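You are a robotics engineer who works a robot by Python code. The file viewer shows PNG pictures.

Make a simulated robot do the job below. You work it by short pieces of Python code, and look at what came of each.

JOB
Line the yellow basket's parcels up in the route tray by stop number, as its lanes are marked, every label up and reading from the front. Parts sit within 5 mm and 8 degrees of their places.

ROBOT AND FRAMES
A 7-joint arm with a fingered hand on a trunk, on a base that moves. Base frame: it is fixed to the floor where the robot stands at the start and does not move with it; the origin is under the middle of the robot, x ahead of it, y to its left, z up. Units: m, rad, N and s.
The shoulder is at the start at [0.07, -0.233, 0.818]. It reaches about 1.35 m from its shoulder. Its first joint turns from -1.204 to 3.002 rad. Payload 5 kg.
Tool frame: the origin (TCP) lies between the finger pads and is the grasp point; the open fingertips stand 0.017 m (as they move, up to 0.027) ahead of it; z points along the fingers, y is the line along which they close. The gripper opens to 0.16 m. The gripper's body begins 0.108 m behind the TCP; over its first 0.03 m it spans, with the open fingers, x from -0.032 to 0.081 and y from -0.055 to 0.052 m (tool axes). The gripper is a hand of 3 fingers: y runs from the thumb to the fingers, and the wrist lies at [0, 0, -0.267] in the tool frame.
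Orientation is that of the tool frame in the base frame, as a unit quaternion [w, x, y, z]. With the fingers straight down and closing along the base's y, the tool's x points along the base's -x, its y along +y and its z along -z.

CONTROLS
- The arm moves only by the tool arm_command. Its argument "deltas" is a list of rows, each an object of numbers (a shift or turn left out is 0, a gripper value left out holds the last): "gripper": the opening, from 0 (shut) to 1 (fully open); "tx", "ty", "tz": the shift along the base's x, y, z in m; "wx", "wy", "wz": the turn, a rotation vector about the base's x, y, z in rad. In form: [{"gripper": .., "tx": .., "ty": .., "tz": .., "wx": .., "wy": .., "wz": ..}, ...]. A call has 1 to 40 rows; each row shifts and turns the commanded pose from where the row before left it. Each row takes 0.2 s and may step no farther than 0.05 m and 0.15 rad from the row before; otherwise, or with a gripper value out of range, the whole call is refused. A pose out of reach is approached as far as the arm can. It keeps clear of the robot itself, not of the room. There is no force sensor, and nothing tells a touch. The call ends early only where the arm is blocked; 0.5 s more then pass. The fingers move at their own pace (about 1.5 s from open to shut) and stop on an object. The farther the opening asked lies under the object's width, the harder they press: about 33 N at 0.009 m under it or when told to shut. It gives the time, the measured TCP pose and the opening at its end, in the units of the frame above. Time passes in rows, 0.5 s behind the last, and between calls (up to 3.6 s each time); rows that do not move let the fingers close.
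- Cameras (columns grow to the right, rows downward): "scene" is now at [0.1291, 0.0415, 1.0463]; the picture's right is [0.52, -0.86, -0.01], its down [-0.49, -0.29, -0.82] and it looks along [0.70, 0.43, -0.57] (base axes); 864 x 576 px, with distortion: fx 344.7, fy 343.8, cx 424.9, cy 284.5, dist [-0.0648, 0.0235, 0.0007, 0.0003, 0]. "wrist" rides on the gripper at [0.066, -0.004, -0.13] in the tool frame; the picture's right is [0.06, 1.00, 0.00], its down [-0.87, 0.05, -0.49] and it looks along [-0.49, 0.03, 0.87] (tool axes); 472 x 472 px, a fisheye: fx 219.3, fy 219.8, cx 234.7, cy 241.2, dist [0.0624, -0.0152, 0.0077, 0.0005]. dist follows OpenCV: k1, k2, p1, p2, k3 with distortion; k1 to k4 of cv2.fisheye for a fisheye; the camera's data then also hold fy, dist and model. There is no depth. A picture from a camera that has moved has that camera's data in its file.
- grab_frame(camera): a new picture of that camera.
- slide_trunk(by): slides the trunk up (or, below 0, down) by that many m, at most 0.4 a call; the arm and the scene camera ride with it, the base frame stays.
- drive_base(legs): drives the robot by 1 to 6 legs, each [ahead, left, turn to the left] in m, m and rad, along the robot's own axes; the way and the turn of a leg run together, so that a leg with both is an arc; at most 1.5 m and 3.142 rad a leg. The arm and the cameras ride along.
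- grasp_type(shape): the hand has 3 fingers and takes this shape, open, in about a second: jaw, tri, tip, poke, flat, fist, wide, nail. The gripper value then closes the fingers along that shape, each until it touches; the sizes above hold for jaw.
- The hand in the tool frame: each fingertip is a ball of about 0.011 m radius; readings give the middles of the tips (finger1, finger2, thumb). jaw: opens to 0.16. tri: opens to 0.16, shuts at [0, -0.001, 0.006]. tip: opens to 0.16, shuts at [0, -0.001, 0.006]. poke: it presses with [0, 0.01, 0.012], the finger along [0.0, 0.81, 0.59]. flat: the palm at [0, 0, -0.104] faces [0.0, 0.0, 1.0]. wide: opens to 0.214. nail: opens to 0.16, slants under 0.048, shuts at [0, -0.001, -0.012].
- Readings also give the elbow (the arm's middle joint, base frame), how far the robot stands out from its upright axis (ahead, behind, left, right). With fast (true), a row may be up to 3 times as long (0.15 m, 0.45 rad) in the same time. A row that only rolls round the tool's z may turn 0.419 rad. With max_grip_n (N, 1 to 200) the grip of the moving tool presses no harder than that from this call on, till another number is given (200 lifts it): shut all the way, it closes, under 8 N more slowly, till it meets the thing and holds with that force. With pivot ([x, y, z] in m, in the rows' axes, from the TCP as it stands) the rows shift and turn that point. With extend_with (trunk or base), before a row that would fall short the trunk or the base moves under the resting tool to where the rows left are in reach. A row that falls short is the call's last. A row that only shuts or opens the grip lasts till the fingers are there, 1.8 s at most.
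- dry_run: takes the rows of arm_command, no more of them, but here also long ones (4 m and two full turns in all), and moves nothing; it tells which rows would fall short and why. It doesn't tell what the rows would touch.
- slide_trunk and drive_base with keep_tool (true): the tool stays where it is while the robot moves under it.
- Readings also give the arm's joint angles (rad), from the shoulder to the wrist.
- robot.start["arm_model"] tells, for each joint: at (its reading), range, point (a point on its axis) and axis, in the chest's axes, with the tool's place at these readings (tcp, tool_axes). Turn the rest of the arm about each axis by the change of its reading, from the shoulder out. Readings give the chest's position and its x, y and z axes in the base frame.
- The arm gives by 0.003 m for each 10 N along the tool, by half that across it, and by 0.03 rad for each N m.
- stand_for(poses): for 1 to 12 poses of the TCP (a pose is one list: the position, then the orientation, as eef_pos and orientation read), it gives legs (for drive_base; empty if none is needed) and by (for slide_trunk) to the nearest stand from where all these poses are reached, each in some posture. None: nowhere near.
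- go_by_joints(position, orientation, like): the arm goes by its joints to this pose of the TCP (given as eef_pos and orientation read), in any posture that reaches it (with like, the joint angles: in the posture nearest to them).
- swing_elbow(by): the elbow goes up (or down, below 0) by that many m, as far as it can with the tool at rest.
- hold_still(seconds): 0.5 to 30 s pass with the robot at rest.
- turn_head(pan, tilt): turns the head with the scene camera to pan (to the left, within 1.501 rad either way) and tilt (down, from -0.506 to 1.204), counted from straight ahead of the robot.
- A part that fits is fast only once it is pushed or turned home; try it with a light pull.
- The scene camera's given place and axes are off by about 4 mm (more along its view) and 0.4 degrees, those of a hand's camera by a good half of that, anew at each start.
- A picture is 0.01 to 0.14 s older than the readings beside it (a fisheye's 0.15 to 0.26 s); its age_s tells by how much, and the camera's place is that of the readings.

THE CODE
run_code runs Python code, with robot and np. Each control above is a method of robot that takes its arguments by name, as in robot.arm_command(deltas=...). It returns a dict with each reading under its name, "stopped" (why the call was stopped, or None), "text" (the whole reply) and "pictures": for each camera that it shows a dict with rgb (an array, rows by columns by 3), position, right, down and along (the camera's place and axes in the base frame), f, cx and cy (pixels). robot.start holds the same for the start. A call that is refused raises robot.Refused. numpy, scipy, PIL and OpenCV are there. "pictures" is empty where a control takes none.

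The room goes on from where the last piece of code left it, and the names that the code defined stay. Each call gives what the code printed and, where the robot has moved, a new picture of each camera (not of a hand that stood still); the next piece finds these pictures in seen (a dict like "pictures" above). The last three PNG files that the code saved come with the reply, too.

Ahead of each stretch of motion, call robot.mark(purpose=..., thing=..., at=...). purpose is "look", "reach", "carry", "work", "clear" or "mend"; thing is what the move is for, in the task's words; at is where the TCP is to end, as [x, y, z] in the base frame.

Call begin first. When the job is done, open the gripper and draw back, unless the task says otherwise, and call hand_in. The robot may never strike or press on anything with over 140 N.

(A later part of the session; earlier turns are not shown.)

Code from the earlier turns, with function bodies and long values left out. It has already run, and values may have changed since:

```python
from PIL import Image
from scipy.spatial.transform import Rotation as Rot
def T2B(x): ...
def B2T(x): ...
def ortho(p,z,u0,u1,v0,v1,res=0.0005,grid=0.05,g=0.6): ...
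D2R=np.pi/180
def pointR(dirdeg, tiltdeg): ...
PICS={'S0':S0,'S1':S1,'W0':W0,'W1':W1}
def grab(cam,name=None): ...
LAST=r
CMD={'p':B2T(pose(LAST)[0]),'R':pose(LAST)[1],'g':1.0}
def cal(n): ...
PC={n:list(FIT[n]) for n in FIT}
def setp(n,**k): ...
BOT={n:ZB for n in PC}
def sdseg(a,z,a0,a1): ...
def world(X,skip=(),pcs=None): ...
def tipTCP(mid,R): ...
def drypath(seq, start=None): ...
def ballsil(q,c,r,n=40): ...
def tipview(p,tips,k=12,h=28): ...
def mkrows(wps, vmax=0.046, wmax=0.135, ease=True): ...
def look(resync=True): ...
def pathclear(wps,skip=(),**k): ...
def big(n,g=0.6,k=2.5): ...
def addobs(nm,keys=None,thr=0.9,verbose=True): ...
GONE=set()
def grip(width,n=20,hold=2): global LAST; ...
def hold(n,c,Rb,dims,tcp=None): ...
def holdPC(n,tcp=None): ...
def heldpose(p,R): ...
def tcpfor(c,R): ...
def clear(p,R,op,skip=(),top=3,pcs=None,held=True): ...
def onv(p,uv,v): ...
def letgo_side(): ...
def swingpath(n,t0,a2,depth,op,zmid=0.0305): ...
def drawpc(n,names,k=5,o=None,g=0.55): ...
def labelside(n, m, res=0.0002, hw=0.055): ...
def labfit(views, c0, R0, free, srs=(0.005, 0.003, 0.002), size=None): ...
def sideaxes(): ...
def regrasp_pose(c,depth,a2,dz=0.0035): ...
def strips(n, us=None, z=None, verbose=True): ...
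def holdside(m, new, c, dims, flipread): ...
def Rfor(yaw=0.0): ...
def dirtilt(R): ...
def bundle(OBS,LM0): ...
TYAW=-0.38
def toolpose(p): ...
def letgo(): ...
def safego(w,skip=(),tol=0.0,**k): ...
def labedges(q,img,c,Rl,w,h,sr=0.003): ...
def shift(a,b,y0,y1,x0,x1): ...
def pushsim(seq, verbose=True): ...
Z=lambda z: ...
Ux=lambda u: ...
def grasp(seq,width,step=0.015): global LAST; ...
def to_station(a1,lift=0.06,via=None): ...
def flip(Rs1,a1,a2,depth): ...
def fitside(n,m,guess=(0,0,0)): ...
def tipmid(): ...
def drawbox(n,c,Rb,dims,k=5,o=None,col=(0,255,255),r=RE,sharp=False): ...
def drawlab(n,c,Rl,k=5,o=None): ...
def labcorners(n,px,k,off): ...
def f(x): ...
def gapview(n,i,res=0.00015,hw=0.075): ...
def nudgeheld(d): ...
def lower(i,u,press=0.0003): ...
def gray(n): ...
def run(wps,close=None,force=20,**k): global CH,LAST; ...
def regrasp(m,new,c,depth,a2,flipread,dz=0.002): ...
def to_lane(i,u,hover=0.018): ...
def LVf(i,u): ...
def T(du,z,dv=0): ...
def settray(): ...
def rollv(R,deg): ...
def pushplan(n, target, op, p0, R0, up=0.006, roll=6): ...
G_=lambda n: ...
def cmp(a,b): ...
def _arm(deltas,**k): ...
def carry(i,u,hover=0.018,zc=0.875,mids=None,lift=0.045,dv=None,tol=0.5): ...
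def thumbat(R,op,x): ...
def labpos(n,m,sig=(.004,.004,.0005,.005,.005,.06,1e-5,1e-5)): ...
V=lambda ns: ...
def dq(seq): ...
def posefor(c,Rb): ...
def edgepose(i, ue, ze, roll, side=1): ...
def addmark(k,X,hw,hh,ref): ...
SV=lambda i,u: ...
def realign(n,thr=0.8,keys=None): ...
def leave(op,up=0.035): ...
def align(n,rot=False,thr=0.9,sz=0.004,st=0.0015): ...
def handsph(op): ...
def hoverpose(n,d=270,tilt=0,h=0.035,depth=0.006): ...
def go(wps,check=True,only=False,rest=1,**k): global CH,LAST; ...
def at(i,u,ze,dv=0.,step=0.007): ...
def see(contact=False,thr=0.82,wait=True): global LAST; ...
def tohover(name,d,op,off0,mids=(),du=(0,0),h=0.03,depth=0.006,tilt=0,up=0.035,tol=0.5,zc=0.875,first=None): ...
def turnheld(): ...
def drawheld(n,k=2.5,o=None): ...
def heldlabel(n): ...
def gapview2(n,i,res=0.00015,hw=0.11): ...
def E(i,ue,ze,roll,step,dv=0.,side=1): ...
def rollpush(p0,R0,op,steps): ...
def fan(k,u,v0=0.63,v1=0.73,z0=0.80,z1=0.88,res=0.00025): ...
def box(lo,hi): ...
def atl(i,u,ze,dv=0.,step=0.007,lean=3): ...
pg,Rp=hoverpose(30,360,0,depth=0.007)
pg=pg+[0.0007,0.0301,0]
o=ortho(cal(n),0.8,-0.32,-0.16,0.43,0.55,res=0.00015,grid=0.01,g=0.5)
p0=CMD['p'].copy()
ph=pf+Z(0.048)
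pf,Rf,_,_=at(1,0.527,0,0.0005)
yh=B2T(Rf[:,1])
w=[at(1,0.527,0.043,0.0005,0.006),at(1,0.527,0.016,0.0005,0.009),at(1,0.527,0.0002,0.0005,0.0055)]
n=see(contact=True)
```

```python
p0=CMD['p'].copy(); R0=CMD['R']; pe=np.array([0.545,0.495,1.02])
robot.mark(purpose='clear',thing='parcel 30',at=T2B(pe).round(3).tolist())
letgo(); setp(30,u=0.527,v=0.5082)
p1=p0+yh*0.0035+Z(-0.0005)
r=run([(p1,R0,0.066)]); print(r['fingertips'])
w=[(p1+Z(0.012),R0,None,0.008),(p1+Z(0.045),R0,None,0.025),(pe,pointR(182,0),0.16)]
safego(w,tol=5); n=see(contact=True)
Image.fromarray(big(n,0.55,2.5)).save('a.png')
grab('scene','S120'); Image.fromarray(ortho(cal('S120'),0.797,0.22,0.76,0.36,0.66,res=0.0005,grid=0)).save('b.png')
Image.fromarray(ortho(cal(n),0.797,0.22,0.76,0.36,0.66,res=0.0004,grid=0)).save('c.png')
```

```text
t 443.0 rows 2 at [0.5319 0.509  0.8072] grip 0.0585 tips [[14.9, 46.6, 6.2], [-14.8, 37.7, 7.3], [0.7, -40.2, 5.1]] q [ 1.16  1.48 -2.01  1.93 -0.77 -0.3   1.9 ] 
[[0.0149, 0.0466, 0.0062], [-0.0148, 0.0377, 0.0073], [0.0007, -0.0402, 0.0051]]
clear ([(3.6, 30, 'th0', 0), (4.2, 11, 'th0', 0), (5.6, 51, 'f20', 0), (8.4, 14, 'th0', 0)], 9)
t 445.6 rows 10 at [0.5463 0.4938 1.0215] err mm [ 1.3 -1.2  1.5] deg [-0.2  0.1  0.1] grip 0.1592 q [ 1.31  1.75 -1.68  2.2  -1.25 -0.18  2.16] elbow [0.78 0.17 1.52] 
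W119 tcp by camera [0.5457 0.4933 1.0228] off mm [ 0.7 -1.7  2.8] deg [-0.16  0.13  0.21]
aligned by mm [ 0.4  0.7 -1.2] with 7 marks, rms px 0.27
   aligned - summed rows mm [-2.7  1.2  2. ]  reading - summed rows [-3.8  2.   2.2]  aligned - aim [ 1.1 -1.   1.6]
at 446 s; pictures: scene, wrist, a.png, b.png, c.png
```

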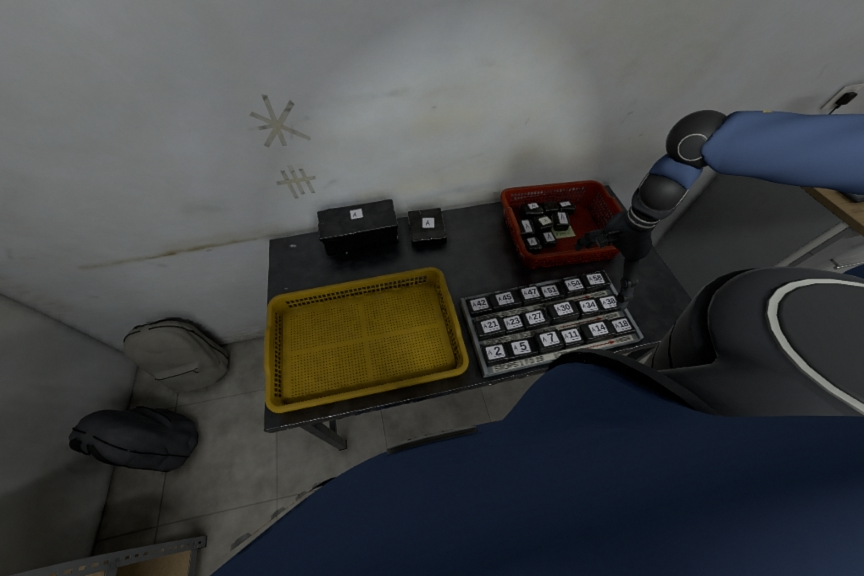

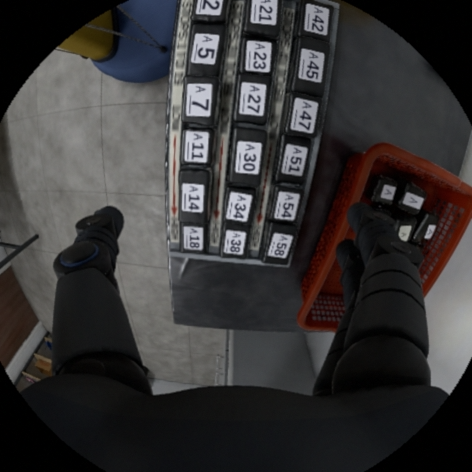

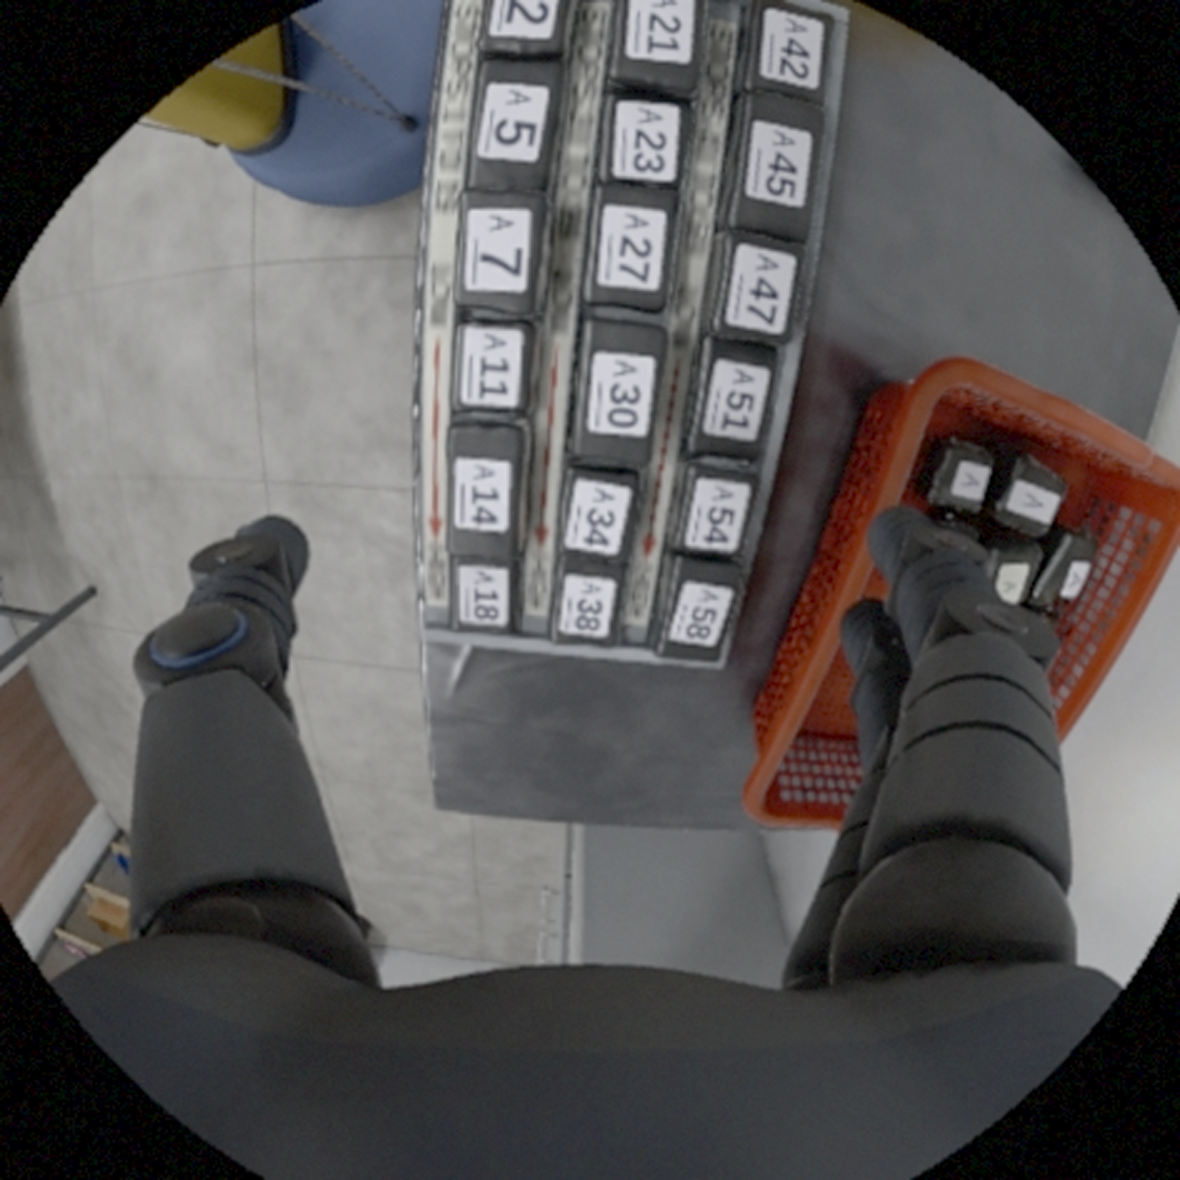

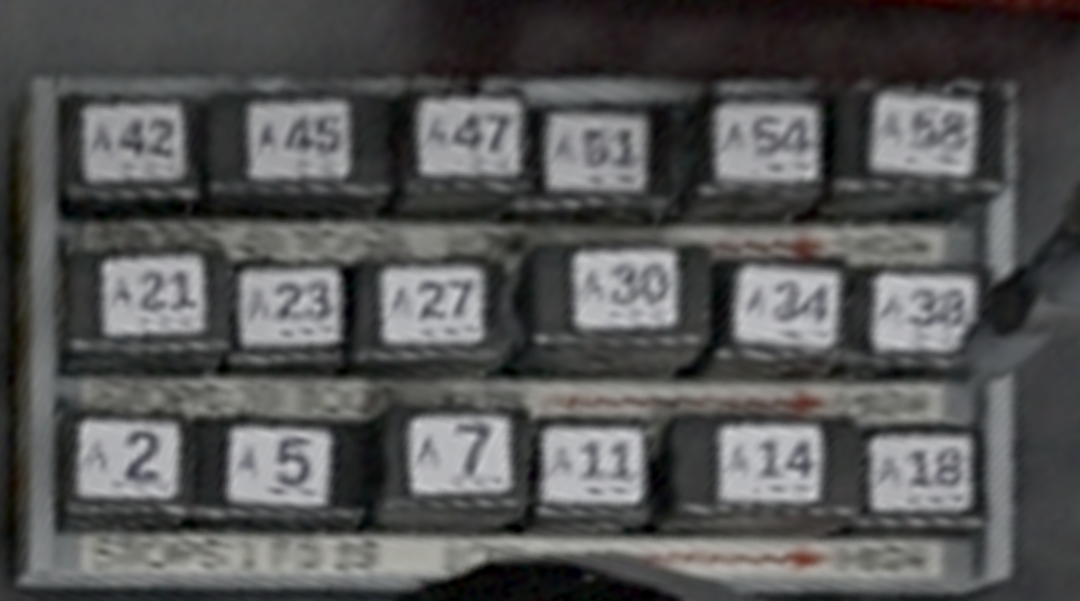

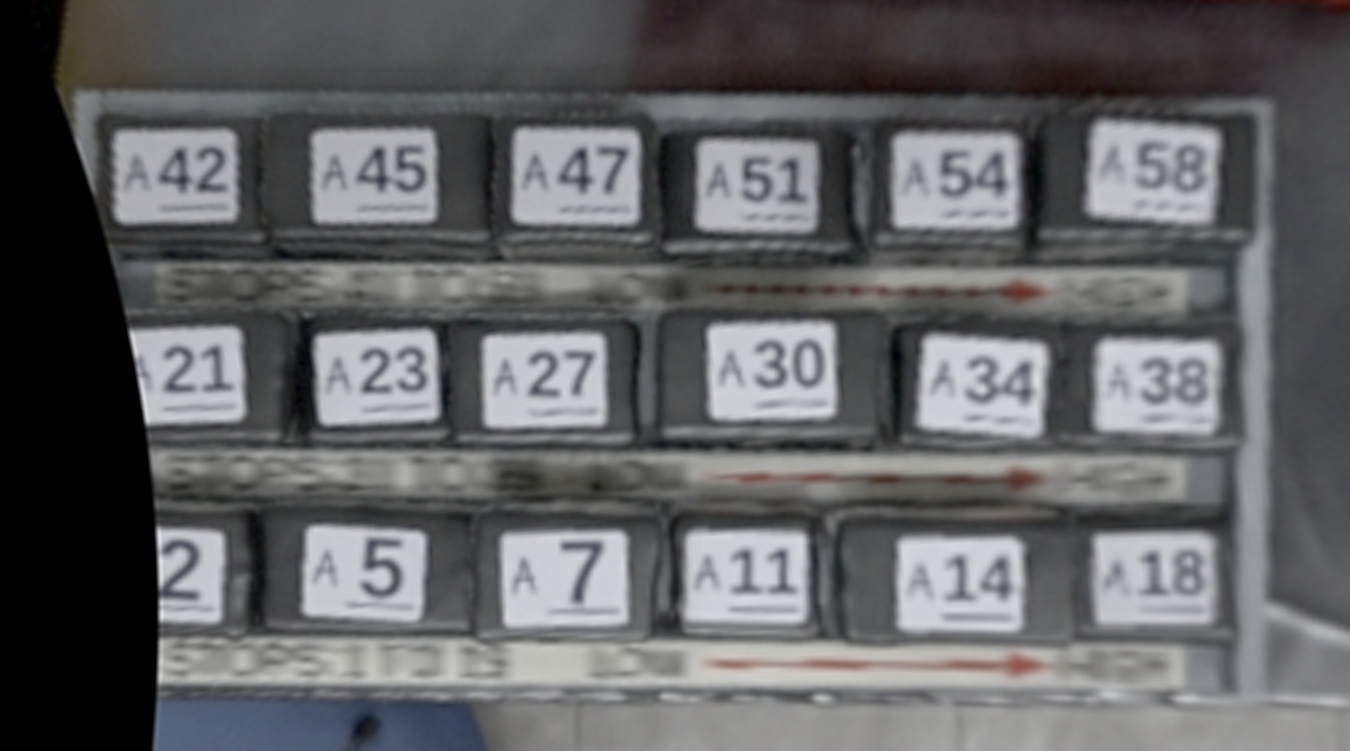

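```python
import io,contextlib
for i,row_ in enumerate(([2,5,7,11,14,18],[21,23,27,30,34,38],[42,45,47,51,54,58])):
    for m in row_:
        src='S120' if m in (2,21) else n
        with contextlib.redirect_stdout(io.StringIO()): c,Rl=labpos(src,m,(.004,.004,.003,.06,.06,.08,1e-5,1e-5))
        rv=Rot.from_matrix(Rl).as_rotvec()/D2R
        print(m,src,'u %.4f'%c[0],'off lane middle %.1f mm'%((c[1]-LVf(i,c[0]))*1000),'top vs expected %.1f mm'%((c[2]-PC[m][5]-0.0006)*1000),'tilt',rv[:2].round(1),'label turn %.1f'%(rv[2]-TYAW))
S=[k for k in PICS if k[0]=='S']; print([(k,B2T(cal(k)['position']).round(2).tolist()) for k in S[:8]])
k0=[k for k in S if np.linalg.norm(B2T(cal(k)['position'])-B2T(cal('S120')['position']))<0.02][0]; print(k0)
a=ortho(cal(k0),0.81,-0.42,1.0,0.33,1.08,res=0.0012); b=ortho(cal('S120'),0.81,-0.42,1.0,0.33,1.08,res=0.0012)
Image.fromarray(np.vstack([a,b])).save('a.png')
```

```text
2 S120 u 0.2840 off lane middle 1.4 mm top vs expected -0.1 mm tilt [ 3.6 -1. ] label turn -0.9
5 W119 u 0.3637 off lane middle 1.6 mm top vs expected 1.8 mm tilt [ 0.1 -0.5] label turn -2.7
7 W119 u 0.4467 off lane middle 2.3 mm top vs expected 0.6 mm tilt [-0.4 -2.7] label turn 2.2
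11 W119 u 0.5185 off lane middle 2.0 mm top vs expected 2.0 mm tilt [ 1.5 -2.7] label turn 0.2
14 W119 u 0.6018 off lane middle 0.4 mm top vs expected 0.1 mm tilt [0.8 0.1] label turn 0.4
18 W119 u 0.6855 off lane middle 1.4 mm top vs expected -0.8 mm tilt [-0.3 -0.5] label turn 0.2
21 S120 u 0.2944 off lane middle -0.2 mm top vs expected 0.4 mm tilt [ 1.3 -0.1] label turn 2.2
23 W119 u 0.3693 off lane middle 0.7 mm top vs expected 2.6 mm tilt [1.6 0.6] label turn 2.9
27 W119 u 0.4379 off lane middle -0.4 mm top vs expected 3.6 mm tilt [ 0.3 -0.2] label turn 1.4
30 W119 u 0.5270 off lane middle 3.2 mm top vs expected 1.4 mm tilt [0.2 0.1] label turn 1.9
34 W119 u 0.6105 off lane middle -1.7 mm top vs expected 2.9 mm tilt [ 1.5 -0.3] label turn -4.0
38 W119 u 0.6846 off lane middle -1.0 mm top vs expected 1.5 mm tilt [ 1.4 -1.6] label turn -1.6
42 W119 u 0.2895 off lane middle 0.7 mm top vs expected 2.3 mm tilt [1.5 0.3] label turn 0.8
45 W119 u 0.3704 off lane middle 0.3 mm top vs expected 1.8 mm tilt [1.5 0.3] label turn 1.1
47 W119 u 0.4513 off lane middle -1.7 mm top vs expected 2.6 mm tilt [0.9 0.3] label turn -0.3
51 W119 u 0.5233 off lane middle -0.5 mm top vs expected 3.6 mm tilt [ 2.  -0.3] label turn -0.9
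54 W119 u 0.5992 off lane middle -1.5 mm top vs expected 2.5 mm tilt [1.6 0.2] label turn -0.8
58 W119 u 0.6754 off lane middle 1.6 mm top vs expected 3.3 mm tilt [ 1.6 -1.8] label turn -4.0
[('S0', [0.06, 0.12, 1.05]), ('S1', [0.06, 0.12, 1.35]), ('S2', [0.01, 0.12, 1.31]), ('S3', [0.01, 0.12, 1.71]), ('S4', [0.02, 0.12, 1.71]), ('S5', [0.01, 0.13, 1.71]), ('S6', [0.01, 0.13, 1.72]), ('S7', [0.02, 0.13, 1.72])]
S3
at 446 s; pictures: a.png
```

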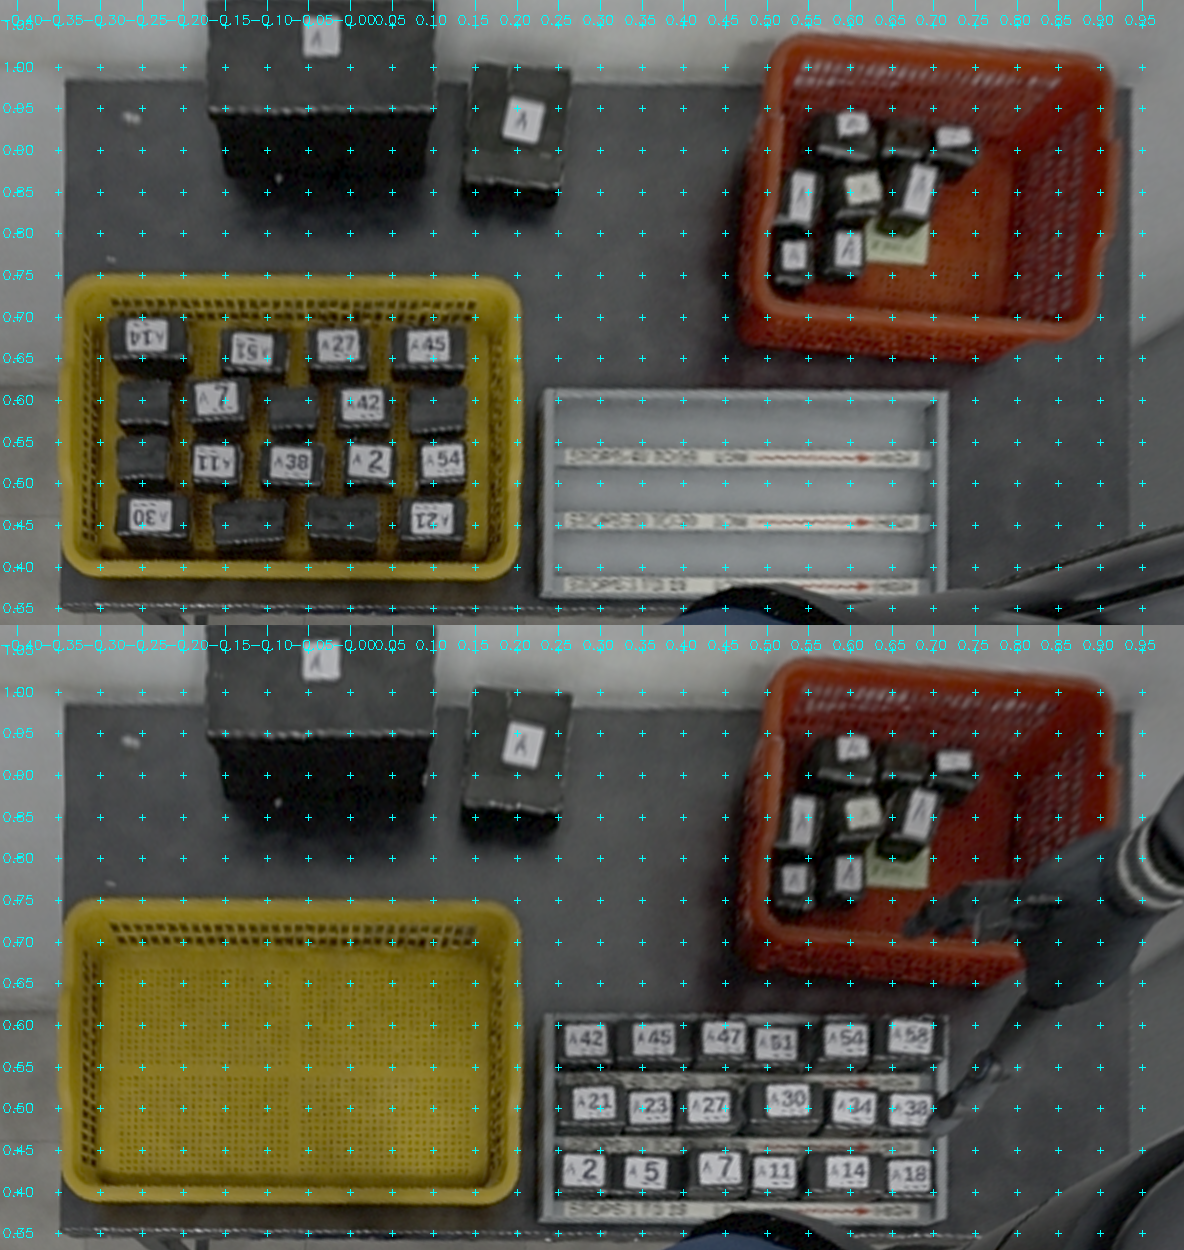

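Request:
hand_in()

```text
Handed in.
```

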